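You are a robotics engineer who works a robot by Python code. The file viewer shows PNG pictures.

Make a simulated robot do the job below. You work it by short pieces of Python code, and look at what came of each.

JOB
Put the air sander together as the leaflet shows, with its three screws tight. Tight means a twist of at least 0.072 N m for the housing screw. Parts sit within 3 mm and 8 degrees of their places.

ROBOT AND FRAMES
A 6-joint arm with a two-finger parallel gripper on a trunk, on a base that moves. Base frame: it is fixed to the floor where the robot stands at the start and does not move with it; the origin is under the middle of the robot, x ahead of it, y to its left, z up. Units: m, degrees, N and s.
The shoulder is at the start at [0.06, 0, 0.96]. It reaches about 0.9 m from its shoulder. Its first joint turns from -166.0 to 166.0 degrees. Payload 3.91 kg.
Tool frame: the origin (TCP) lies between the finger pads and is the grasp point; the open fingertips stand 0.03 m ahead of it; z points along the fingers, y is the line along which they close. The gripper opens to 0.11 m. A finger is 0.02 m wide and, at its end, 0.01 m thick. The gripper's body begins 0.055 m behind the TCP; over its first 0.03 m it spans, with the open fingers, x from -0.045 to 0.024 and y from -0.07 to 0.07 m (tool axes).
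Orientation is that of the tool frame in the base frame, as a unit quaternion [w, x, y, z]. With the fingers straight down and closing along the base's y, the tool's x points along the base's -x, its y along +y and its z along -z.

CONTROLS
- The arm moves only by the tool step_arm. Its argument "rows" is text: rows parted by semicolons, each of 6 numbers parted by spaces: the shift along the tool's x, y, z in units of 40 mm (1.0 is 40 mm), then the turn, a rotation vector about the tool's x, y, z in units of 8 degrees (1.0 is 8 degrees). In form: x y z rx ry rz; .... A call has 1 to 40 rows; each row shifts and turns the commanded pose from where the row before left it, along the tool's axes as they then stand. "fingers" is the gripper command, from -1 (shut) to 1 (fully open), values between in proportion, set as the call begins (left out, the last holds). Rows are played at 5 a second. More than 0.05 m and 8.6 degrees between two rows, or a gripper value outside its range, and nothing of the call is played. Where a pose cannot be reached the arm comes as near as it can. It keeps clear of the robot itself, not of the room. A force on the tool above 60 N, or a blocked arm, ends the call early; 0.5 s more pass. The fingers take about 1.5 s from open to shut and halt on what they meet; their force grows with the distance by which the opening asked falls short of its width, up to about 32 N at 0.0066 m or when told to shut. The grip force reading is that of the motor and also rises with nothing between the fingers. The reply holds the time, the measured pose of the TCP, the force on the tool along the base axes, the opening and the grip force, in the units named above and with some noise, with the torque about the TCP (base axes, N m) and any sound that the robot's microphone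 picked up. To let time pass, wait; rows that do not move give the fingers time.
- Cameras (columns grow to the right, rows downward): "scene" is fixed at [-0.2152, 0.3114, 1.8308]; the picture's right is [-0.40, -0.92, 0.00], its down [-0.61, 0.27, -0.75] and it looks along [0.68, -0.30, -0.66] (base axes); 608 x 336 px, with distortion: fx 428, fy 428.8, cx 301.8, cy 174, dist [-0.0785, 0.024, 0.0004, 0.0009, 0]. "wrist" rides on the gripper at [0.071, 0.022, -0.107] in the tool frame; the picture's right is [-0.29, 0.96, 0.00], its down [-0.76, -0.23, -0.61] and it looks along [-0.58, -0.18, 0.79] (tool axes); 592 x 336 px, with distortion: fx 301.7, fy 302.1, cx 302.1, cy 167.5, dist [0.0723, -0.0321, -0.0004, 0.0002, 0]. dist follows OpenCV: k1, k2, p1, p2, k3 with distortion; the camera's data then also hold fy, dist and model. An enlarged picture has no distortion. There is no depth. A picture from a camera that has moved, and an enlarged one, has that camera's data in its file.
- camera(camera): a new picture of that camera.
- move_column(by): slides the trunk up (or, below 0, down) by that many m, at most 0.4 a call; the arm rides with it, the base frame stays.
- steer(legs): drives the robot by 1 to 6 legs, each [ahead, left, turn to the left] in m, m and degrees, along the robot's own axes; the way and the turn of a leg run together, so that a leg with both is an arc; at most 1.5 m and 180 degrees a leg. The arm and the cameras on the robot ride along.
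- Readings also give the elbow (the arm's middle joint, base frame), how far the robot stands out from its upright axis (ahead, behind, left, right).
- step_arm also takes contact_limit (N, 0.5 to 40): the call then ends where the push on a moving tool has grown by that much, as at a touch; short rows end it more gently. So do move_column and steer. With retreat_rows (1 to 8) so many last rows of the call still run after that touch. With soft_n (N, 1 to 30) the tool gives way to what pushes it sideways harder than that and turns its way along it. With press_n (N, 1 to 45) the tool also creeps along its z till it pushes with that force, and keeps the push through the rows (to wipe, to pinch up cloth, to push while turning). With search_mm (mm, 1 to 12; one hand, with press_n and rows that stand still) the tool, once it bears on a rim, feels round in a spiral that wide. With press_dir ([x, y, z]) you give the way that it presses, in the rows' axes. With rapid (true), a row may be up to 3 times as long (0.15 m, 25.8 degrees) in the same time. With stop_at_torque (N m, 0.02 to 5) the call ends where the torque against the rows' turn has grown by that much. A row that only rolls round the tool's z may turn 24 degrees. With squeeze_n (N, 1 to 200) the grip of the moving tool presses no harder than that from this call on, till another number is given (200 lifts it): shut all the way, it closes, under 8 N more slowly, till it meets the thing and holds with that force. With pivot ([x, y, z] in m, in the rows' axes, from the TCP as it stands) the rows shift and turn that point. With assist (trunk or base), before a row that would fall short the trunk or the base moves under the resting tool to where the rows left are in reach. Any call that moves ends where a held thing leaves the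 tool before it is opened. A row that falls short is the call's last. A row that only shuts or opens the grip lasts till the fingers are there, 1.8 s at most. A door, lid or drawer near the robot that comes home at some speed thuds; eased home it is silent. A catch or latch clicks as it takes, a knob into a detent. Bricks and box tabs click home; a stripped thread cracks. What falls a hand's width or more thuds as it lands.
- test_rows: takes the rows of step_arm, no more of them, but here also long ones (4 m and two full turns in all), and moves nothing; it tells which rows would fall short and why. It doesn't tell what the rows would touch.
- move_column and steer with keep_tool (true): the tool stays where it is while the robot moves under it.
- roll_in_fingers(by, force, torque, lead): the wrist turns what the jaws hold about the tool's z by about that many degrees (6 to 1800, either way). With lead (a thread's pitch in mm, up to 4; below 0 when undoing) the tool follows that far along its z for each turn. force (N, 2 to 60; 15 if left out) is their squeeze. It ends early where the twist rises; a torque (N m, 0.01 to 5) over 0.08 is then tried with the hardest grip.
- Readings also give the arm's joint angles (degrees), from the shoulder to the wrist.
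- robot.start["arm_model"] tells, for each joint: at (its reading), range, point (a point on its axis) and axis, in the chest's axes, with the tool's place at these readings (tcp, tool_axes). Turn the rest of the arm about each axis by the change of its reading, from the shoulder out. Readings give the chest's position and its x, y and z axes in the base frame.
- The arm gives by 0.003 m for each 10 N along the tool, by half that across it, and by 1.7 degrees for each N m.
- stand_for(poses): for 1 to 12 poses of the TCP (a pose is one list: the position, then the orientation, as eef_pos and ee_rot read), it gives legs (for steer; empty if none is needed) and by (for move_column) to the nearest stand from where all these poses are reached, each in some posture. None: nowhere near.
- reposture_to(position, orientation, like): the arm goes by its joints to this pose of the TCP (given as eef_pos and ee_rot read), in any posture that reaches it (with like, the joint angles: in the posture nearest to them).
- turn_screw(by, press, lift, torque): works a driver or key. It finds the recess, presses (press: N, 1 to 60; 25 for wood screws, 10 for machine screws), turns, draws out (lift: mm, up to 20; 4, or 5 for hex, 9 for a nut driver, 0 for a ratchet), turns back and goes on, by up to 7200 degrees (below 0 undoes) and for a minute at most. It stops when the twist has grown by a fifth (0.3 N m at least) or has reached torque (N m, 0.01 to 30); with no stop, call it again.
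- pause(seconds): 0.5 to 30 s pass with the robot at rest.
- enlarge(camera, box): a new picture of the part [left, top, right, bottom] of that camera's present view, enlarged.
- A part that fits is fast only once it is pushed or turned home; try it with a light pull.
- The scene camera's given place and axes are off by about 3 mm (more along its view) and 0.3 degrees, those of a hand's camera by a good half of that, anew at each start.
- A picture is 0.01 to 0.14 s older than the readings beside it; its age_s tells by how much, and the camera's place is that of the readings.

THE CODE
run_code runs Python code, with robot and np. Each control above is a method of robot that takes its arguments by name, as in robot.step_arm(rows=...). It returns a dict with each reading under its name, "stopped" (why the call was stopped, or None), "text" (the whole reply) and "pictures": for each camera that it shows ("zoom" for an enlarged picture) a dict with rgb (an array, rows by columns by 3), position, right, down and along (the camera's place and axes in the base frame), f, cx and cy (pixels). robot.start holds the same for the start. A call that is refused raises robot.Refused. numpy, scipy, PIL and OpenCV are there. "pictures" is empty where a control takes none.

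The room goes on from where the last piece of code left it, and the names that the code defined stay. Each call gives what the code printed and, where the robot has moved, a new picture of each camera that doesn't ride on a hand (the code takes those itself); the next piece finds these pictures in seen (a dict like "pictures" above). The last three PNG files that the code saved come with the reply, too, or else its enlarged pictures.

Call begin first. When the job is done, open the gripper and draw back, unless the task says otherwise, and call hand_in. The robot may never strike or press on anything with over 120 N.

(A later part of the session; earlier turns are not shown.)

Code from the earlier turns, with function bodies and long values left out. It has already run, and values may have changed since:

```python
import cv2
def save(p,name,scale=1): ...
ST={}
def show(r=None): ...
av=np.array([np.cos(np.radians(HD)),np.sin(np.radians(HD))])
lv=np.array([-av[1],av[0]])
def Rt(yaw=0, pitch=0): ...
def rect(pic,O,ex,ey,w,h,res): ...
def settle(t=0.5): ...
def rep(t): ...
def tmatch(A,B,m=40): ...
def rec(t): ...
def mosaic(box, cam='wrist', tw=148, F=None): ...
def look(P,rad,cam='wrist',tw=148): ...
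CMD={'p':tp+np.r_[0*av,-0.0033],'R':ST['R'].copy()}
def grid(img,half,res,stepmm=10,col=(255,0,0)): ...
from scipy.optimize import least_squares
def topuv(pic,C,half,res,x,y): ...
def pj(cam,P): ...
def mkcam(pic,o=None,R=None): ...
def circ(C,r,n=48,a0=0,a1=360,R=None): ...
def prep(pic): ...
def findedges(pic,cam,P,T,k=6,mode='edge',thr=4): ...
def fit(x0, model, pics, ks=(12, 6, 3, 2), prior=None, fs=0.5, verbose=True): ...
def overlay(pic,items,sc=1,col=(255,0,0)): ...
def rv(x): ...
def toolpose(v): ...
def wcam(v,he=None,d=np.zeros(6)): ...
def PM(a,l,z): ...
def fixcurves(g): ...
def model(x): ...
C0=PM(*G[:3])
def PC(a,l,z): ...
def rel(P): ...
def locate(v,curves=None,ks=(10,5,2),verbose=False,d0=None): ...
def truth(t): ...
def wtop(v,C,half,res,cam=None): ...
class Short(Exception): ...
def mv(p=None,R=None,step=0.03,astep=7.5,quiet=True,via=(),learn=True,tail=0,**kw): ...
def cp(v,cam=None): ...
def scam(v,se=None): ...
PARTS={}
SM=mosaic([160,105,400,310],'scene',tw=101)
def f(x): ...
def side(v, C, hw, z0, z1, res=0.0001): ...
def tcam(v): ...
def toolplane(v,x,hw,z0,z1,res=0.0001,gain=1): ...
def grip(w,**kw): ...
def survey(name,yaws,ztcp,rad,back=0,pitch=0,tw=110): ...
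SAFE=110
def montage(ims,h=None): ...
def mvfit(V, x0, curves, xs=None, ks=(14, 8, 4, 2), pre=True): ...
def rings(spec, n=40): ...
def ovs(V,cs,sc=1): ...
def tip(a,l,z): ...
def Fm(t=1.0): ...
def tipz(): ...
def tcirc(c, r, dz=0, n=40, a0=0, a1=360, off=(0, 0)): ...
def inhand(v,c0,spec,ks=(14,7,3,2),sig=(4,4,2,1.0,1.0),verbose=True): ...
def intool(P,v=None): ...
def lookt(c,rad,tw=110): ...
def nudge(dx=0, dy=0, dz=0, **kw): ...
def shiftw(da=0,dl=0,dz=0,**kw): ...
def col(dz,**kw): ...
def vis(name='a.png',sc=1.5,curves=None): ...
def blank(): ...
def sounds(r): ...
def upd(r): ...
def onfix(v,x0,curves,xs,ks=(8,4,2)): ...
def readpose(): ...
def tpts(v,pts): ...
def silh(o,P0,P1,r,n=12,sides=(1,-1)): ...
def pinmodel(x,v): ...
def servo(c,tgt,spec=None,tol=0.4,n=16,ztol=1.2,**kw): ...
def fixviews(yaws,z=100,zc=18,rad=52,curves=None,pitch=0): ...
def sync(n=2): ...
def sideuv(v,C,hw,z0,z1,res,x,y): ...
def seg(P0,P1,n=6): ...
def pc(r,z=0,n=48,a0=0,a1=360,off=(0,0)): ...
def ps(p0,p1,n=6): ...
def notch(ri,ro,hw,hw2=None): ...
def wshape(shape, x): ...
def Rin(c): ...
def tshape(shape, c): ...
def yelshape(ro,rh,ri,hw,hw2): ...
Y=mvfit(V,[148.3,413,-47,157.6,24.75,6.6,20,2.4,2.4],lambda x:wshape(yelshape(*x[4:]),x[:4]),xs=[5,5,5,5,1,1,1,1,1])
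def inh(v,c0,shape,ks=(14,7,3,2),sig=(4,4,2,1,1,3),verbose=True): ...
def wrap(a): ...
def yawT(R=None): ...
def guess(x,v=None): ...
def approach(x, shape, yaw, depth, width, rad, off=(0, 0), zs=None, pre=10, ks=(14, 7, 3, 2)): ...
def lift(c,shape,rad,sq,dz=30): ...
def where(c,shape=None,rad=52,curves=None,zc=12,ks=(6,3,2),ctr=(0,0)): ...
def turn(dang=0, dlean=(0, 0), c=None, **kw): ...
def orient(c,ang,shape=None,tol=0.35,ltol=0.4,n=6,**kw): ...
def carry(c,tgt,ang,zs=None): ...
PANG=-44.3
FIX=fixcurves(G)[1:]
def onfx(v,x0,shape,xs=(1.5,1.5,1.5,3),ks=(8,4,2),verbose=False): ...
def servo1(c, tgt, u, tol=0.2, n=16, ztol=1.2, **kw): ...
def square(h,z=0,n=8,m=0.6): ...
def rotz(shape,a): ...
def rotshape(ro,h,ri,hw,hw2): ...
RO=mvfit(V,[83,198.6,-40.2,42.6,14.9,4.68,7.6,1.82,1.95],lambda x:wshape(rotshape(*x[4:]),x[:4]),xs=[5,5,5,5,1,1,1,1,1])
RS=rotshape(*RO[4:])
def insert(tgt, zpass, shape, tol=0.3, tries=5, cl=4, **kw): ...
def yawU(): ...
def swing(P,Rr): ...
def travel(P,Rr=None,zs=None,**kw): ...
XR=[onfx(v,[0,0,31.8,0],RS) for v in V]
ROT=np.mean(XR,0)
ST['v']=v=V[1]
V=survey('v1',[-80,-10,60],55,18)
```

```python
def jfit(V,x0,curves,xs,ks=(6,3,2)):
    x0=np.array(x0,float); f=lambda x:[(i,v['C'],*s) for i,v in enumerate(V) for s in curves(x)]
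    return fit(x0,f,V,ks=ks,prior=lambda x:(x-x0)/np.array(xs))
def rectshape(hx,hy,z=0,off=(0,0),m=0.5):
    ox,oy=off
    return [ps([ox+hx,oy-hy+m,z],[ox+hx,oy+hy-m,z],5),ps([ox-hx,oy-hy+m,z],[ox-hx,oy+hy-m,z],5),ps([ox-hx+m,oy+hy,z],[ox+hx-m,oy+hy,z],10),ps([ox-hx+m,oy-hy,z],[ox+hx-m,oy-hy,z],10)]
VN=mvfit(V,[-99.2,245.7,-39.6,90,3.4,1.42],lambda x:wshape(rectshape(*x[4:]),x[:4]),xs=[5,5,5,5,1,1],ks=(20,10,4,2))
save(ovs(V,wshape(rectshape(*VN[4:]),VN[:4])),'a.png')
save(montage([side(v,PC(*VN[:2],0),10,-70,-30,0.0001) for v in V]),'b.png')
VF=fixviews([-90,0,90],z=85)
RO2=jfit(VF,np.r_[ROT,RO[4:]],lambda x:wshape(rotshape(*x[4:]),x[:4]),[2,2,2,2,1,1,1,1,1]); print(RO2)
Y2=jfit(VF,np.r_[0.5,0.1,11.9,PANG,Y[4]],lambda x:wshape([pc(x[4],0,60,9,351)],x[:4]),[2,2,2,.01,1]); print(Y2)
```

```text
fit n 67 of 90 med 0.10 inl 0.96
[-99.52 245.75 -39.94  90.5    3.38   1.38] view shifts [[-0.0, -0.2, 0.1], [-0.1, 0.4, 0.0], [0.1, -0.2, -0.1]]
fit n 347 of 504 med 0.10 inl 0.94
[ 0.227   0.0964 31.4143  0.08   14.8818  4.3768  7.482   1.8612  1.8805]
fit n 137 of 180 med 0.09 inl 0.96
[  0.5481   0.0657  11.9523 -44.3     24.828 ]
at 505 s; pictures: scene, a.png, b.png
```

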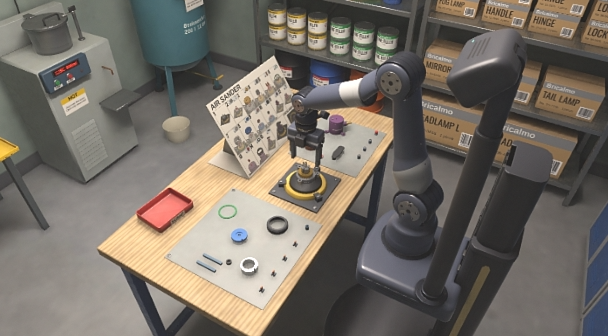

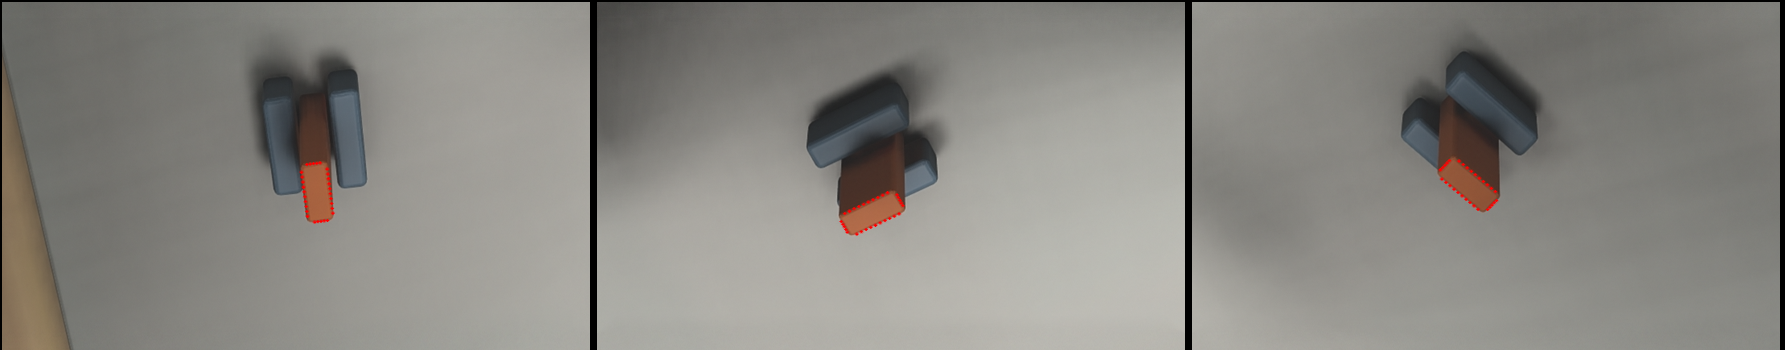

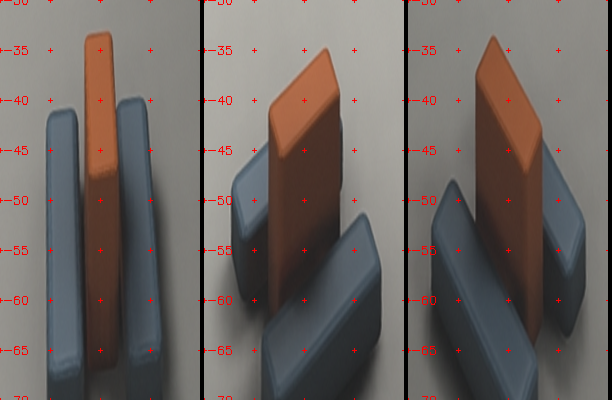

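```python
RS2=rotshape(*RO2[4:]); RS2[:4]=square(4.7)
FIXR=FIX+wshape(RS2[4:],RO2[:4])
VS=rectshape(3.38,1.38)
def pickvane(x,yaw,offx,depth=7,zs=60):
    grip(15); Rr=Rt(yaw,0)
    travel(PC(x[0],x[1],x[2]+30-depth+12)-Rr@np.array([offx,0,0])/1000,Rr,zs=zs); settle()
    g=guess(x); v=lookt(g[:3],16); g=guess(x,v)
    # coarse place from the orange top face
    c=inh(v,g,VS,ks=(22,12,6,3,2),sig=(4,4,0.25,0.1,0.1,3)); print(c.round(2))
    tgt=np.array([offx,0.2,30-depth])
    for k in range(8):
        d=c[:3]-tgt
        if k and abs(d[1])<0.4 and abs(d[0])<0.7 and abs(d[2])<0.9: break
        if np.linalg.norm(d[:2])>4.5: save(overlay(v,v['items']),'a.png'); raise Exception('odd')
        p1=CMD['p']+CMD['R']@(d*(1 if k==0 else 0.6))/1000
        mv(p1,via=[(p1+[0,0,0.003],CMD['R'])],learn=False,step=0.005); settle()
        v=lookt(tgt,16); g=np.r_[tgt,0,0,c[5]]; g[2]=guess(x,v)[2]
        c=inh(v,g,VS,ks=(18,10,5,3,2),sig=(4,4,0.25,0.1,0.1,3)); print(c.round(2))
    A=overlay(v,v['items'])
    grip(0,squeeze_n=12); print(Fm()); v2=lookt(tgt,16)
    col(12,contact_limit=6); shiftw(0,0,25); settle(); show(); v3=lookt(tgt+[0,0,6],16); ST['v']=v3
    save(montage([A,v2,v3]),'a.png'); return c
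c=pickvane(VN[:4],-90,5)
```

```text
fit n 6 of 30 med 0.09 inl 1.00
[ 5.86 -1.02 35.3  -0.    0.    0.59]
fit n 8 of 30 med 0.05 inl 1.00
[ 5.01 -1.31 23.13 -0.   -0.   -0.29]
fit n 7 of 30 med 0.07 inl 1.00
[ 5.   -0.07 23.03  0.   -0.   -0.7 ]
[2.43 2.05 0.76]
p [ 0.5539 -0.0145  0.88  ] yaw -52.82 tilt [ 0.1  -0.31] F [0.3, 0.9, 0.0] M [0.05, 0.03, 0.0] w 0.0023 gf 14.2 stop None
at 523 s; pictures: scene, a.png
```

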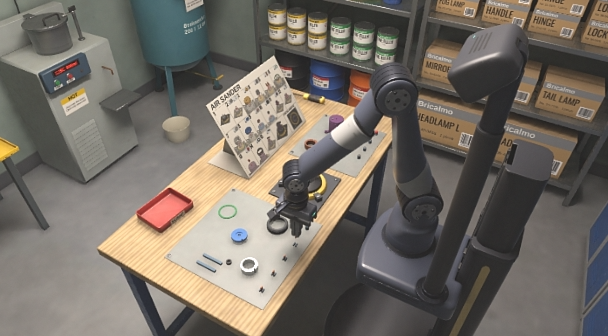

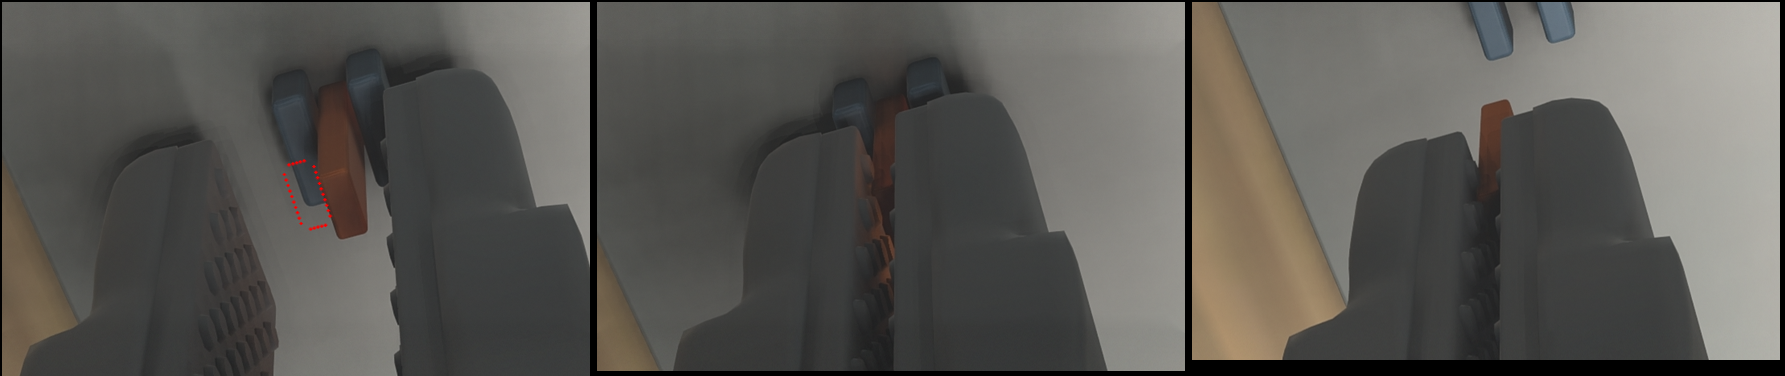

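```python
def showcam(c,rad=22,P=None):
    P=PC(-10,300,75) if P is None else P
    d=P-scam(SM)['o']; d/=np.linalg.norm(d)
    y=-d; x=np.cross(y,[0,0,-1.]); x/=np.linalg.norm(x); z=np.cross(x,y); Rr=np.c_[x,y,z]
    travel(P-Rt(29,0)@np.array(c[:3])/1000+[0,0,0.01],Rt(29,0),zs=100); mv(P-Rr@np.array(c[:3])/1000,Rr); settle()
    return look(P,rad/1000,'scene',tw=101)
def scenetool(vs,hw,z0,z1,y=0,res=0.00005):
    p,Rr=readpose(); pic=cp(vs)
    im=rect(pic,p+Rr@np.array([-hw,y,z0])/1000,Rr[:,0],Rr[:,2],2*hw/1000,(z1-z0)/1000,res).copy()
    for z in range(int(np.ceil(z0/5)*5),int(z1)+1,5):
        yy=int(round((z-z0)/1000/res)); cv2.putText(im,str(z),(2,yy+4),0,0.4,(255,0,0),1)
        for xx in range(-int(hw//5)*5,int(hw)+1,5): cv2.drawMarker(im,(int(round((hw+xx)/1000/res)),yy),(255,0,0),cv2.MARKER_CROSS,5,1)
    return im
vs=showcam([0,0,30]); v=lookt([5,0,36],12)
save(montage([scenetool(vs,18,15,50),toolplane(v,8.4,10,20,50,0.00005)]),'a.png')
```

```text
at 531 s; pictures: scene, a.png
```

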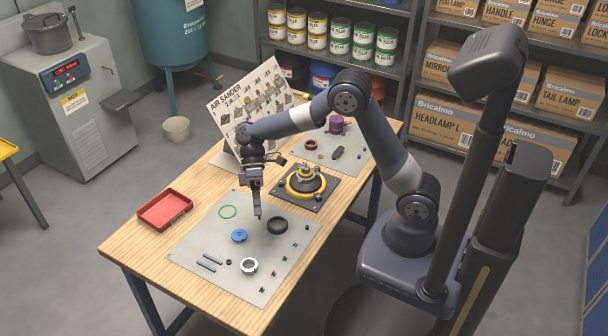

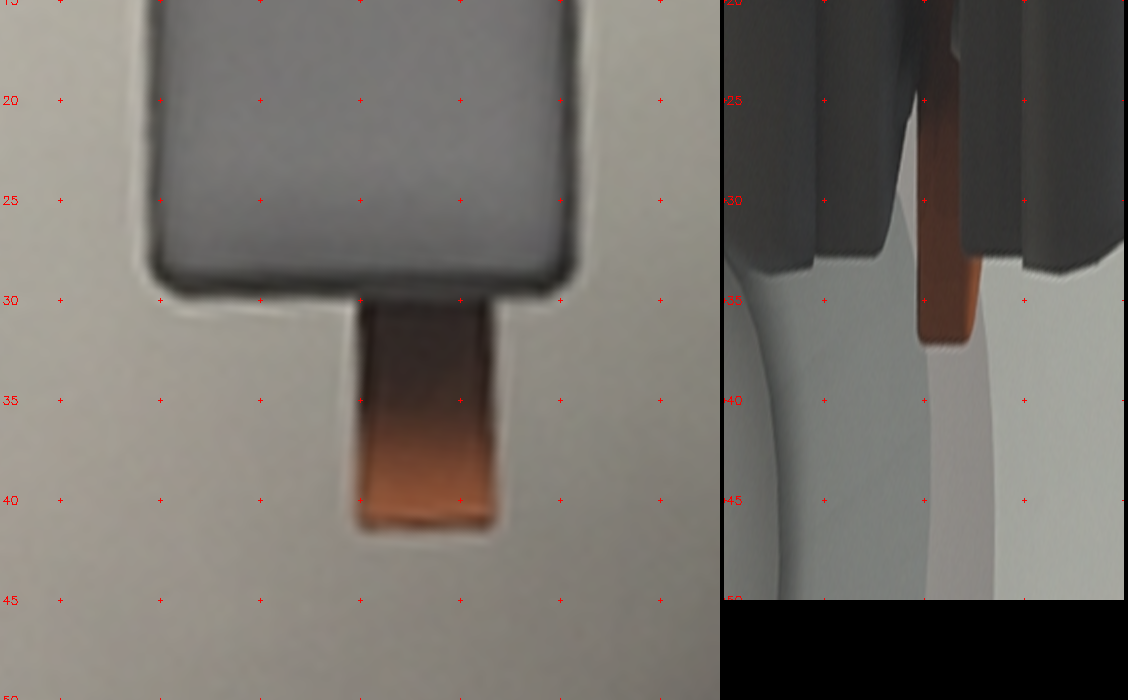

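```python
def servoA(c,tgt,u,tolu,tolv,n=20,ztol=1.0,**kw):
    bias=[ST['w']-ST['wc']]; tgt=np.array(tgt,float); u=np.array([np.cos(np.radians(u)),np.sin(np.radians(u))]); v_=np.array([-u[1],u[0]])
    for i in range(n):
        e=ST['w']-tgt
        if abs(e[:2]@u)<tolu and abs(e[:2]@v_)<tolv and abs(e[2])<ztol: return ST['w']
        d=tgt-np.mean(bias[-6:],0)-ST['wc']; p1=CMD['p']+np.r_[d[0]*av+d[1]*lv,d[2]]/1000
        mv(p1,via=[(p1+[0,0,0.003],CMD['R'])],learn=False,step=0.008); where(c,None,**kw); bias.append(ST['w']-ST['wc'])
    raise Exception('no convergence')
def slotpos(ang,r,z): return np.array([RO2[0]+r*np.cos(np.radians(ang)),RO2[1]+r*np.sin(np.radians(ang)),z])
cV=np.array([3.05,0.3,41.7,0,0,0.])
KW=dict(zc=20,curves=FIXR)
mv(CMD['p']+[0,0,0.04],Rt(29,0))
carry(cV,slotpos(0,13.2,45),180.08,zs=125); w=where(cV,**KW); orient(cV,180.08,**KW); vis(sc=1.2,curves=FIXR)
```

```text
part [13.66  0.88 44.82] ang -179.81 lean [-0.31 -0.17] c [ 3.05  0.3  41.7   0.    0.    0.  ] d [ 0.4 -0.7  0.9] F [-0.2  0.3 -0.1]
at 538 s; pictures: scene, a.png
```

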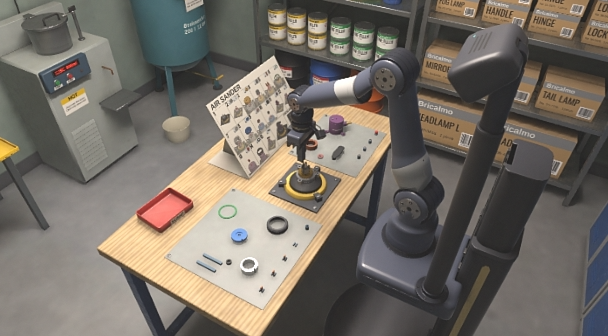

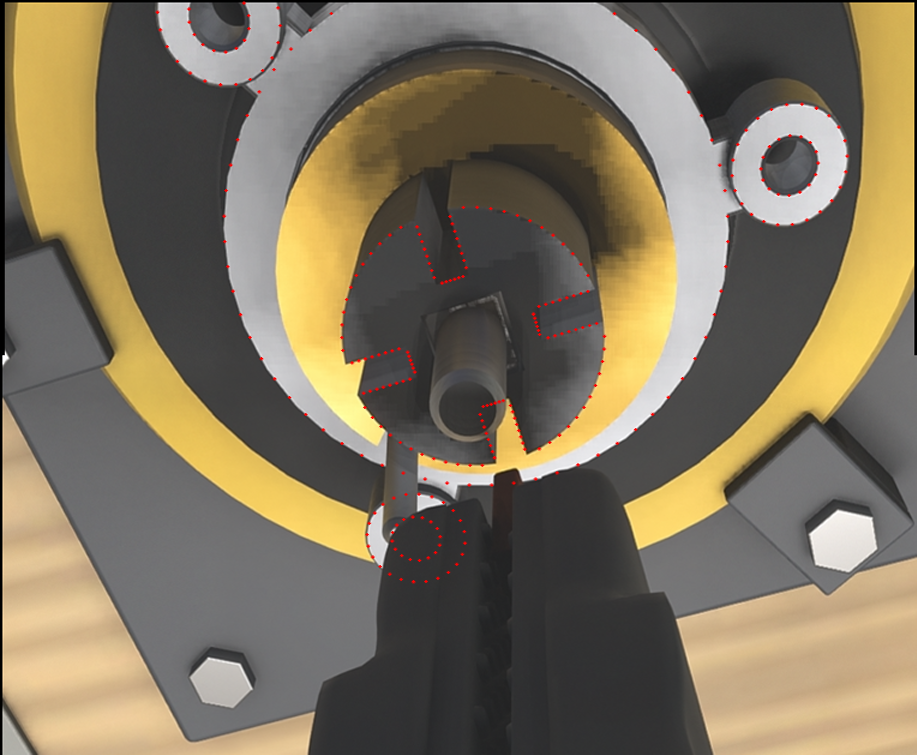

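```python
def vane_in(cV,ang,r,tries=5):
    tgt=slotpos(ang,r,33.6)
    d=tgt-ST['w']; shiftw(d[0],d[1],0); shiftw(0,0,d[2],contact_limit=3,step=0.003); w=where(cV,**KW)
    for k in range(tries):
        w=servoA(cV,tgt,ang+90,0.22,0.6,**KW); A=ST['v']
        rr=col(26-w[2],contact_limit=3); w=where(cV,**KW)
        if w[2]<29.5: return w,A
        print('early touch'); col(34.5-w[2]); where(cV,**KW)
    raise Exception('no entry')
w,A=vane_in(cV,0,13.0)
save(montage([A,ST['v']]),'a.png')
```

```text
part [13.66 -0.64 34.32] ang -179.86 lean [-0.22 -0.18] c [ 3.05  0.3  41.7   0.    0.    0.  ] d [ 0.4 -0.8  0.7] F [-0.2  0.3  0.3]
part [13.58 -0.19 33.7 ] ang -179.81 lean [-0.23 -0.16] c [ 3.05  0.3  41.7   0.    0.    0.  ] d [ 0.  -0.5  0.9] F [-0.1 -0.1 -0.2]
part [13.52  0.75 34.62] ang -179.86 lean [-0.17 -0.14] c [ 3.05  0.3  41.7   0.    0.    0.  ] d [ 0.4  0.4 -0.2] F [-0.3  0.2 -0.2]
part [13.56  0.65 34.37] ang -179.87 lean [-0.17 -0.14] c [ 3.05  0.3  41.7   0.    0.    0.  ] d [ 0.4  0.4 -0.1] F [-0.2  0.   0.2]
part [14.05 -0.12 32.77] ang -179.86 lean [-0.23 -0.13] c [ 3.05  0.3  41.7   0.    0.    0.  ] d [ 0.   0.2 -0.1] F [-0.1 -0.2  0.1]
part [12.99  0.35 33.27] ang -179.84 lean [-0.17 -0.19] c [ 3.05  0.3  41.7   0.    0.    0.  ] d [0.2 0.1 0.3] F [-0.2  0.1  0.1]
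part [12.32 -0.03 34.1 ] ang -179.87 lean [-0.25 -0.13] c [ 3.05  0.3  41.7   0.    0.    0.  ] d [0.1 0.3 1.2] F [-0.1  0.4  0.3]
part [12.27 -0.14 33.85] ang -179.86 lean [-0.25 -0.12] c [ 3.05  0.3  41.7   0.    0.    0.  ] d [-0.2  0.   0.4] F [ 0.2 -0.2  0.3]
part [12.49 -0.03 33.73] ang -179.86 lean [-0.25 -0.13] c [ 3.05  0.3  41.7   0.    0.    0.  ] d [-0.2  0.   0.4] F [-0.1  0.6  0.2]
part [12.79  0.01 33.64] ang -179.83 lean [-0.2 -0.2] c [ 3.05  0.3  41.7   0.    0.    0.  ] d [ 0.4 -0.8 -0.1] F [-0.3 -0.3  0.4]
part [12.76 -0.17 26.12] ang -179.85 lean [-0.18 -0.14] c [ 3.05  0.3  41.7   0.    0.    0.  ] d [0.4 0.3 0.3] F [-0.1 -0.3 -0.3]
at 553 s; pictures: scene, a.png
```

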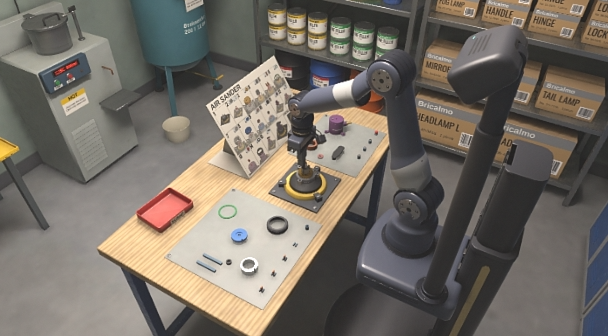

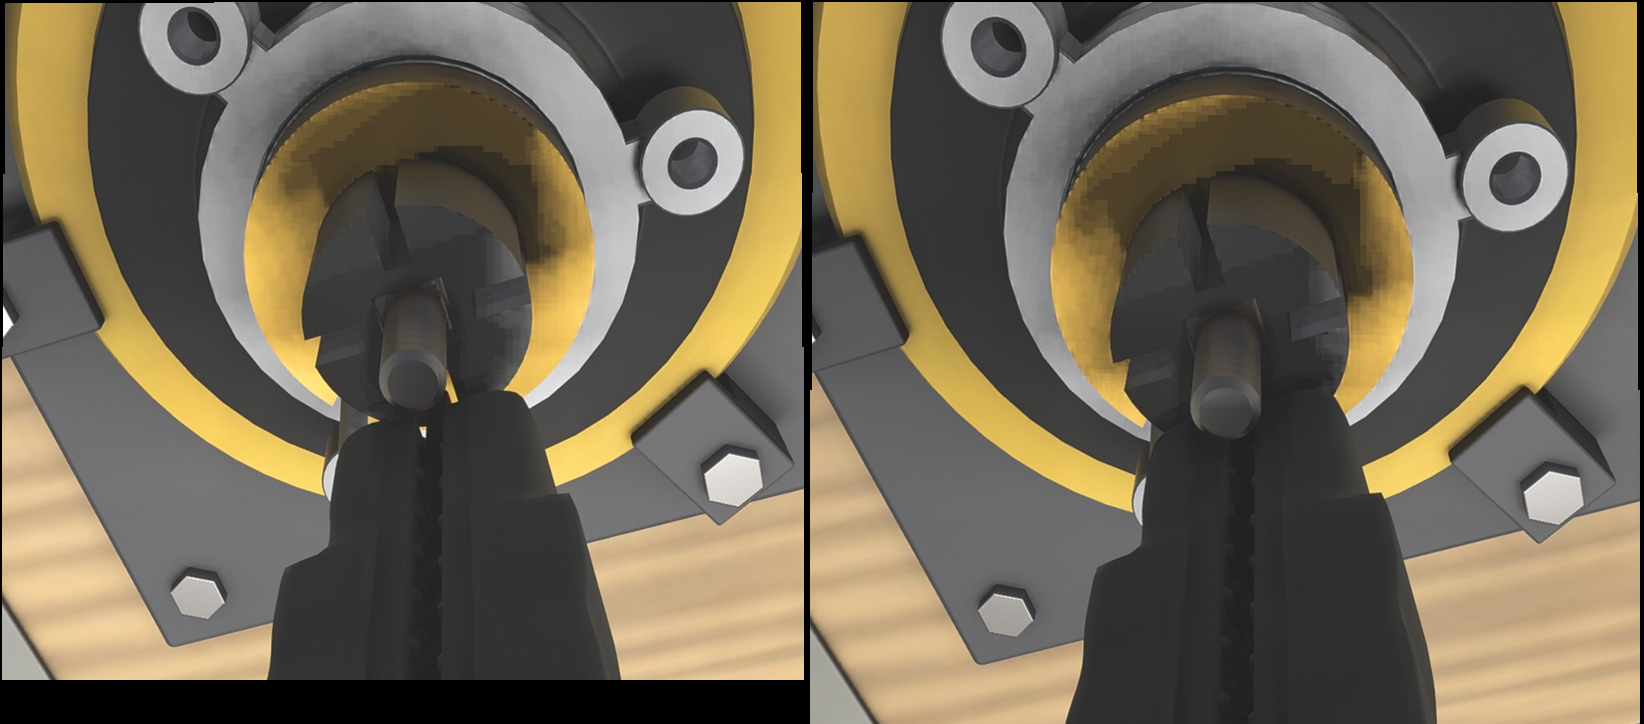

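```python
rr=col(21.0-w[2],contact_limit=3); w=where(cV,**KW)
grip(6.2); print(Fm()); col(30,contact_limit=5); grip(60)
V=fixviews([0,90],z=85,curves=FIXR)
save(montage([grid(wtop(v,PC(0,0,31.4),0.027,0.00008),0.027,0.00008,5) for v in V]),'a.png')
```

```text
part [13.12  0.15 20.88] ang -179.85 lean [-0.16 -0.16] c [ 3.05  0.3  41.7   0.    0.    0.  ] d [ 0.  -0.2  0.3] F [-0.1 -0.2 -0.4]
[-0.26  0.    0.17]
at 566 s; pictures: scene, a.png
```

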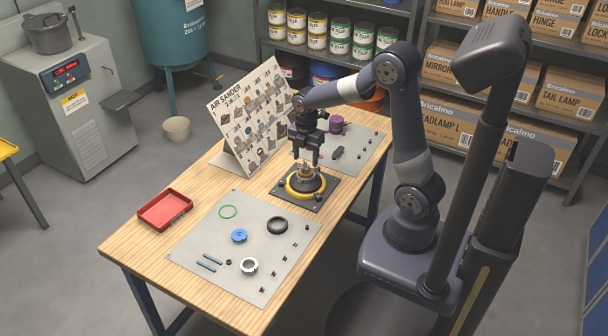

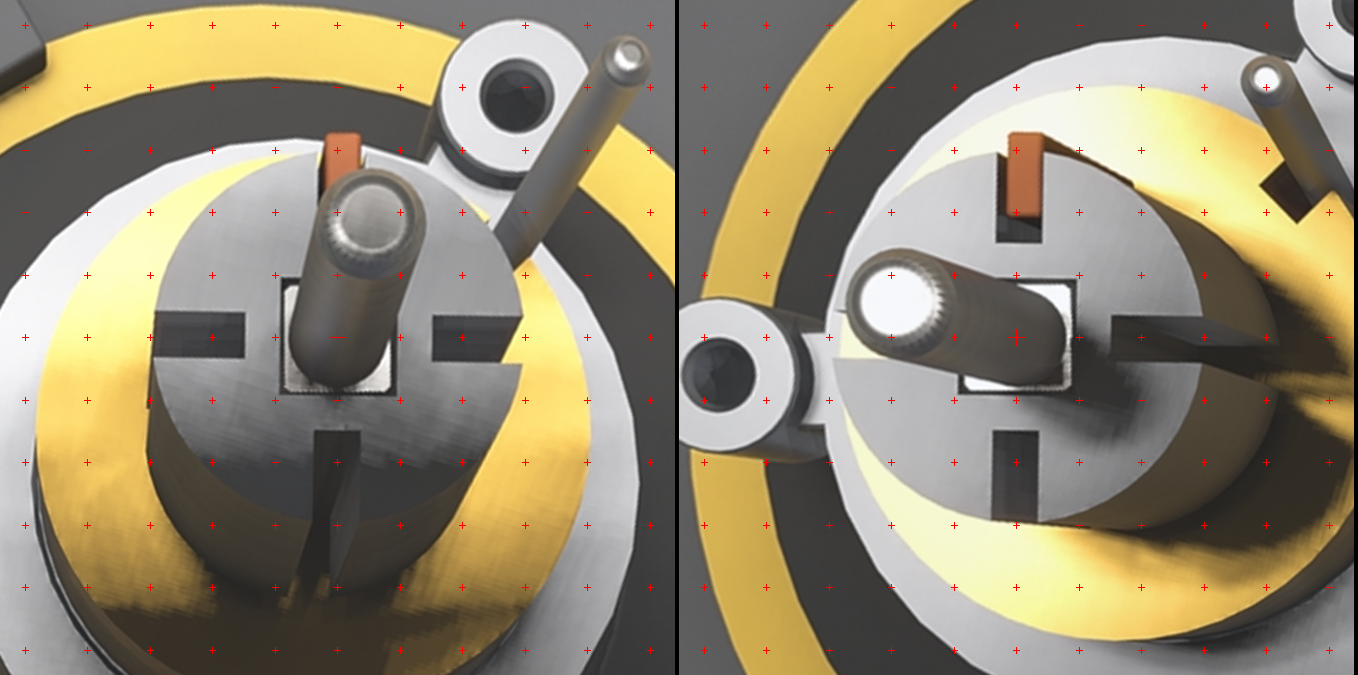

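```python
def pinch(yaw,ztip=17,sq=6,width=42,ctr=None):
    grip(width); ce=[0,0.2,30]; ctr=RO2[:2] if ctr is None else ctr
    carry(np.r_[ce,0,0,0],[*ctr,58],yaw+180,zs=90); w=where(ce,**KW)
    shiftw(ctr[0]-w[0],ctr[1]-w[1],ztip-w[2],contact_limit=4,step=0.005); where(ce,**KW)
    servoA(ce,[*ctr,ztip],yaw+90,0.4,1.0,**KW)
    grip(0,squeeze_n=sq); print(Fm()); show(); grip(width); shiftw(0,0,45,step=0.01)
pinch(90)
V=fixviews([90],z=85,curves=FIXR)
save(montage([grid(wtop(v,PC(0,0,31.4),0.027,0.00008),0.027,0.00008,5) for v in V]),'a.png')
```

```text
part [ 1.02  0.49 59.01] ang -90.09 lean [ 0.28 -0.01] c [ 0.   0.2 30.   0.   0.   0. ] d [ 1.  -0.5 -0. ] F [-0.8 -0.2 -0.1]
part [-0.27 -0.13 16.84] ang -90.06 lean [0.3  0.06] c [ 0.   0.2 30.   0.   0.   0. ] d [-0.2  0.2  1.2] F [-0.   0.2  0.4]
part [ 0.73  0.44 17.62] ang -90.06 lean [ 0.32 -0.03] c [ 0.   0.2 30.   0.   0.   0. ] d [ 0.8 -0.1  0.2] F [-0.2 -0.   0.1]
part [ 0.65  0.21 16.51] ang -90.10 lean [0.28 0.02] c [ 0.   0.2 30.   0.   0.   0. ] d [ 0.5 -0.9  0.8] F [-0.1  0.   0.1]
part [-0.13 -0.24 17.42] ang -90.08 lean [0.3  0.03] c [ 0.   0.2 30.   0.   0.   0. ] d [0.4 0.  0.4] F [0.5 0.  0.2]
[ 1.52 -0.88  0.91]
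p [ 0.7786 -0.1467  0.9081] yaw 127.02 tilt [-0.15 -0.05] F [1.4, -0.9, 0.6] M [0.0, -0.05, -0.01] w 0.0295 gf 3.9 stop None
at 582 s; pictures: scene, a.png
```

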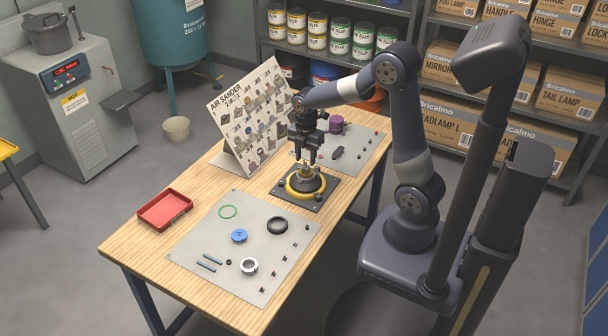

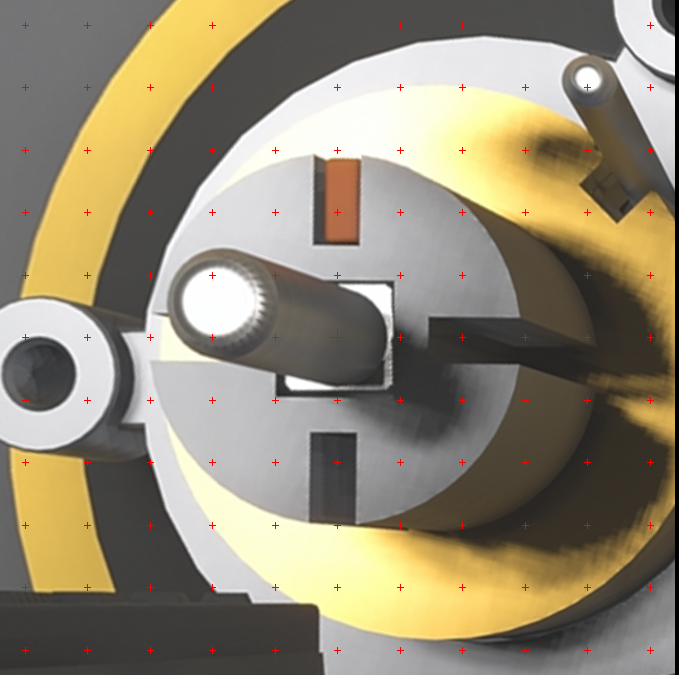

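```python
def redness(p): return (p[...,0]-0.5*(p[...,1]+p[...,2]))/(p.sum(-1)+15)*200
HX,HY,HZ=3.38,1.38,19.4
VSIL=[(*s[:2],redness) for s in [ps([-HX,-HY+.4,0],[-HX,HY-.4,0],6),ps([-HX+.5,HY,0],[HX-.5,HY,0],10),ps([HX,HY,-1],[HX,HY,-12],10),ps([-HX,-HY,-1],[-HX,-HY,-10],10),ps([HX,-HY+.4,-HZ],[HX,HY-.4,-HZ],6)]]
def findvane(v,g):
    g=np.array(g,float); g[5]=wrap(2*g[5])/2; cam=tcam(v)
    m=(redness(prep(v))>14).astype(np.uint8); n,lab,stt,cen=cv2.connectedComponentsWithStats(m)
    box=np.array([[x,y,z] for x in (-HX,HX) for y in (-HY,HY) for z in (0,-HZ)])
    def cent(g):
        h=cv2.convexHull(pj(cam,g[:3]/1000+box@Rin(g).T/1000).astype(np.float32)); M=cv2.moments(h); return np.array([M['m10'],M['m01']])/M['m00']
    k=min([i for i in range(1,n) if 1200<stt[i,4]<9000],key=lambda i:np.linalg.norm(cen[i]-cent(g)))
    g[:2]=least_squares(lambda x:cent(np.r_[x,g[2:]])-cen[k],g[:2],diff_step=None,jac='3-point',x_scale=1,method='lm' if False else 'trf').x if False else g[:2]
    for it in range(3):
        J=np.c_[cent(g+[.5,0,0,0,0,0])-cent(g),cent(g+[0,.5,0,0,0,0])-cent(g)]*2; g[:2]+=np.linalg.solve(J,cen[k]-cent(g))
    return inh(v,g,VSIL,ks=(8,4,2),sig=(2,2,0.2,0.3,0.3,2))
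def pickvane(x,yaw,offx,depth=7,zs=60):
    grip(16); Rr=Rt(yaw,0)
    travel(PC(x[0],x[1],x[2]+30-depth+12)-Rr@np.array([offx,0,0])/1000,Rr,zs=zs); settle()
    v=lookt(guess(x)[:3]+[0,0,5],18); c=findvane(v,guess(x,v)); print(c.round(2))
    tgt=np.array([offx,0.2,30-depth])
    for k in range(10):
        d=c[:3]-tgt
        if k and abs(d[1])<0.4 and abs(d[0])<0.6 and abs(d[2])<0.9: break
        if np.linalg.norm(d[:2])>4.5: save(overlay(v,v['items']),'a.png'); raise Exception('odd')
        p1=CMD['p']+CMD['R']@(d*(1 if k==0 else 0.5))/1000
        mv(p1,via=[(p1+[0,0,0.003],CMD['R'])],learn=False,step=0.005); settle()
        v=lookt(tgt+[0,0,5],18); g=np.r_[tgt,0,0,c[5]]; g[2]=guess(x,v)[2]
        c=findvane(v,g); print(c.round(2))
    save(overlay(v,v['items'],2),'a.png'); return c
def refit_rotor(V):
    global RO2,FIXR
    for v in V: locate(v,FIX+wshape([pc(24.83,0,60,9,351)],Y2[:4]))
    x=jfit(V,RO2[:4],lambda x:wshape(RS2[4:],x),[1,1,0.1,3]); print('rotor',x); RO2[:4]=x; FIXR=FIX+wshape(RS2[4:],RO2[:4]); KW['curves']=FIXR
refit_rotor(V+fixviews([0],z=85))
c=pickvane(np.array([-99.5,307.8,-39.94,90]),-90,-5)
```

```text
fit n 201 of 272 med 0.13 inl 0.97
rotor [-0.1221  0.21   31.444  -0.7192]
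fit n 29 of 42 med 0.10 inl 1.00
[-6.58  0.08 35.74  0.04  0.01 -0.69]
fit n 29 of 42 med 0.14 inl 1.00
[-3.99  1.37 21.13  0.05  0.01 -1.16]
fit n 28 of 42 med 0.12 inl 1.00
[-4.68  0.83 23.44  0.05  0.02 -1.16]
fit n 31 of 42 med 0.16 inl 1.00
[-4.18 -0.07 23.26  0.04  0.01 -1.21]
fit n 30 of 42 med 0.12 inl 1.00
[-5.15 -0.63 23.6   0.05  0.01 -0.99]
fit n 30 of 42 med 0.14 inl 1.00
[-4.99 -0.07 22.96  0.08  0.02 -0.89]
at 601 s; pictures: scene, a.png
```

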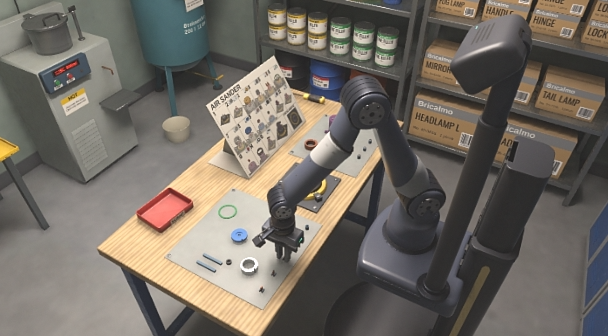

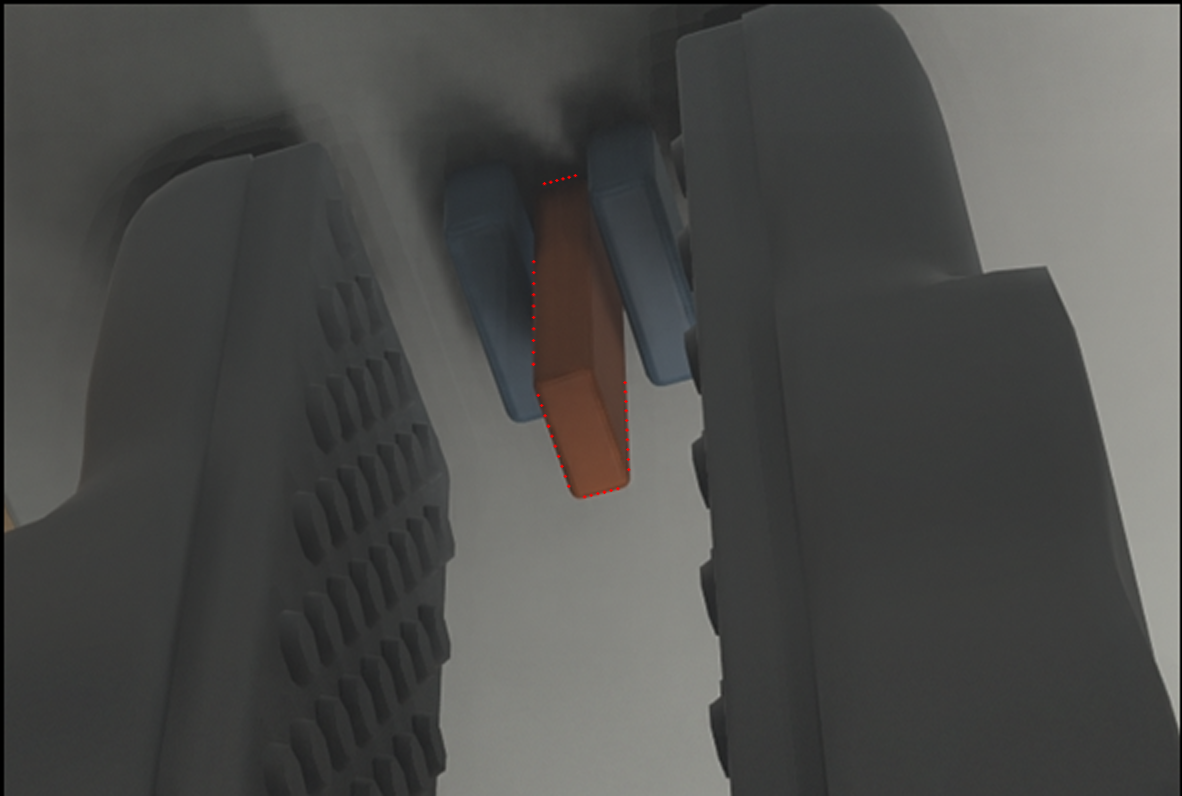

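```python
def takevane():
    grip(0,squeeze_n=12); print(Fm()); col(12,contact_limit=6); shiftw(0,0,25); settle(); show()
    vs=showcam([0,0,30]); im=scenetool(vs,18,15,50); save(im,'a.png')
    g=im.astype(float).sum(-1); g=cv2.medianBlur(g.astype(np.float32),5); g=cv2.GaussianBlur(g,(0,0),3)
    def edges(z0,z1):
        p=g[int((z0-15)*20):int((z1-15)*20)].mean(0); d=np.gradient(p); return d
    d=edges(21,24); xl=np.argmin(d[100:200])+100; xr=np.argmax(d[520:640])+520
    d=edges(31.5,34); vl=np.argmin(d[100:620])+100; vr=np.argmax(d[100:620])+100
    d=edges(36,39); vl2=np.argmin(d[100:620])+100; vr2=np.argmax(d[100:620])+100
    xm=(xl+xr)/2; print('finger',(xl-360)/20,(xr-360)/20,'vane up',(vl-xm)/20,(vr-xm)/20,'low',(vl2-xm)/20,(vr2-xm)/20)
    p=np.gradient(g[:,int((vl+vr)/2)-30:int((vl+vr)/2)+30].mean(1)); zb=(np.argmax(p[460:620])+460)/20+15
    xo=int(xm-(vl+vr-2*xm)/2*1.0); p=np.gradient(g[:,xo-30:xo+30].mean(1)); zt=(np.argmax(p[240:380])+240)/20+15
    print('tip',zt,'bottom',zb); mv(CMD['p']+[0,0,0.04],Rt(29,0))
    return np.array([((vl2+vr2)/2-xm)/20,0.25,30.2+zb-zt,0,0,0.])
cV=takevane(); print(cV)
```

```text
[0.1  0.23 1.05]
p [0.5119 0.0428 0.8813] yaw -52.87 tilt [ 0.26 -0.26] F [0.7, -0.5, -0.1] M [-0.02, -0.02, -0.01] w 0.0023 gf 13.7 stop None
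finger -11.15 10.4 vane up -8.625 -1.775 low -8.575 -1.675
tip 31.2 bottom 42.2
[-5.125  0.25  41.2    0.     0.     0.   ]
at 616 s; pictures: scene, a.png
```

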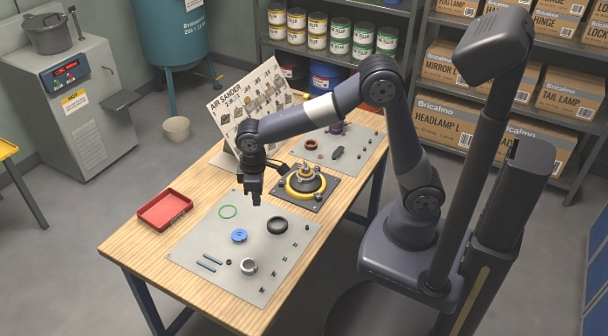

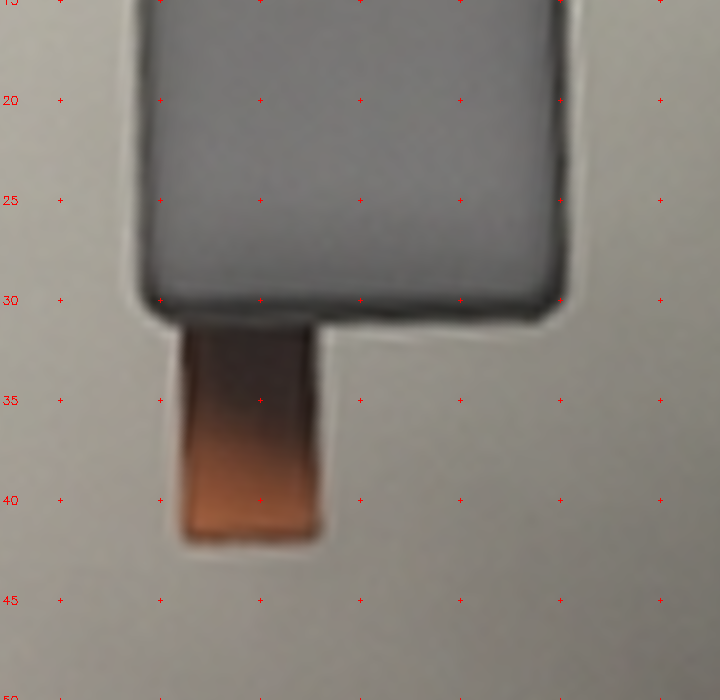

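```python
import io,contextlib
def place_vane(cV,slot,yaw,r=11.8):
    ang=slot+RO2[3]; A_=yaw+RO2[3]+180
    carry(cV,slotpos(ang,r,45),A_,zs=125); w=where(cV,**KW); orient(cV,A_,tol=0.6,ltol=0.5,**KW)
    f=io.StringIO()
    try:
        with contextlib.redirect_stdout(f): w,A=vane_in(cV,ang,r)
    finally: L=f.getvalue().split('\n'); print(len(L),'\n'.join(L[-4:]),f.getvalue().count('early'))
    rr=col(31.44+0.6+30.7-cV[2]-w[2],contact_limit=3); w=where(cV,**KW)
    save(montage([A,ST['v']]),'a.png')
cV[2]=41.8
place_vane(cV,180,0)
```

```text
part [-12.02   0.66  45.75] ang 179.26 lean [-0.05  0.08] c [-5.12  0.25 41.8   0.    0.    0.  ] d [-0.1  0.7 -0.8] F [-0.2 -0.1 -0.3]
8 part [-11.92  -0.12  33.24] ang 179.26 lean [-0.01  0.07] c [-5.12  0.25 41.8   0.    0.    0.  ] d [-0.2 -0.1  0.3] F [-0.1 -0.  -0.3]
part [-12.16   0.35  33.55] ang 179.26 lean [-0.01  0.08] c [-5.12  0.25 41.8   0.    0.    0.  ] d [-0.  -0.2  0.7] F [-0.   0.1 -0.1]
part [-12.46   0.14  26.27] ang 179.25 lean [0.04 0.01] c [-5.12  0.25 41.8   0.    0.    0.  ] d [-0.1  0.3  0.5] F [-0.  -0.   0.4]
 0
part [-12.58  -0.02  20.56] ang 179.29 lean [-0.03 -0.  ] c [-5.12  0.25 41.8   0.    0.    0.  ] d [-0.  -0.2  0. ] F [ 0.1 -0.3  0.3]
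at 633 s; pictures: scene, a.png
```

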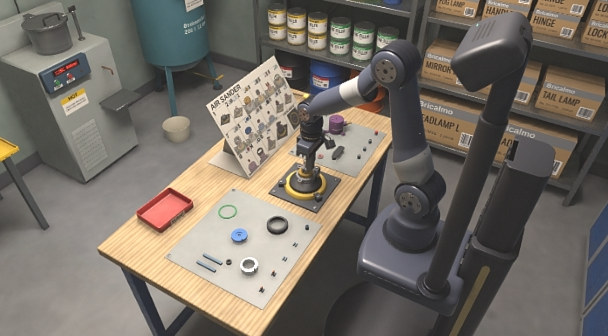

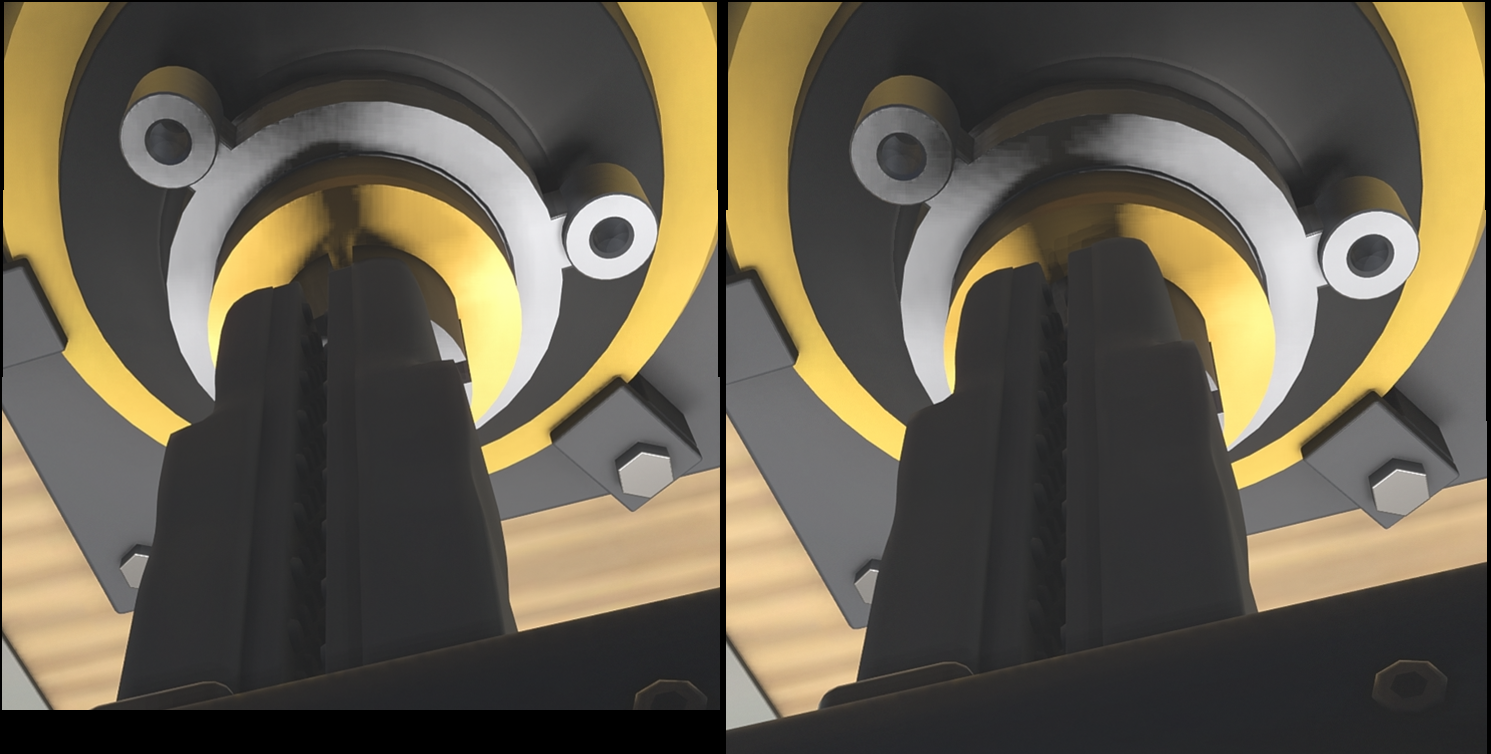

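```python
def release_vane(yaws=(0,-60)):
    grip(6.2); Fm(); col(13,contact_limit=5); shiftw(0,0,20,step=0.005); grip(60)
    V=fixviews(yaws,z=85,curves=FIXR); refit_rotor(V)
    save(montage([grid(wtop(v,PC(0,0,31.4),0.027,0.0001),0.027,0.0001,5) for v in V]),'b.png')
release_vane()
with contextlib.redirect_stdout(io.StringIO()): c=pickvane(np.array([-99.5,369.8,-39.94,90]),-90,5)
print(c,ST['r']['trunk travel left (down, up)'])
```

```text
fit n 206 of 272 med 0.07 inl 0.97
rotor [-0.1529  0.1818 31.4082 -0.5912]
[ 4.7128  0.2334 22.727   0.0044  0.0012 -1.1093] [-0.468, 0.122]
at 657 s; pictures: scene, b.png, a.png
```

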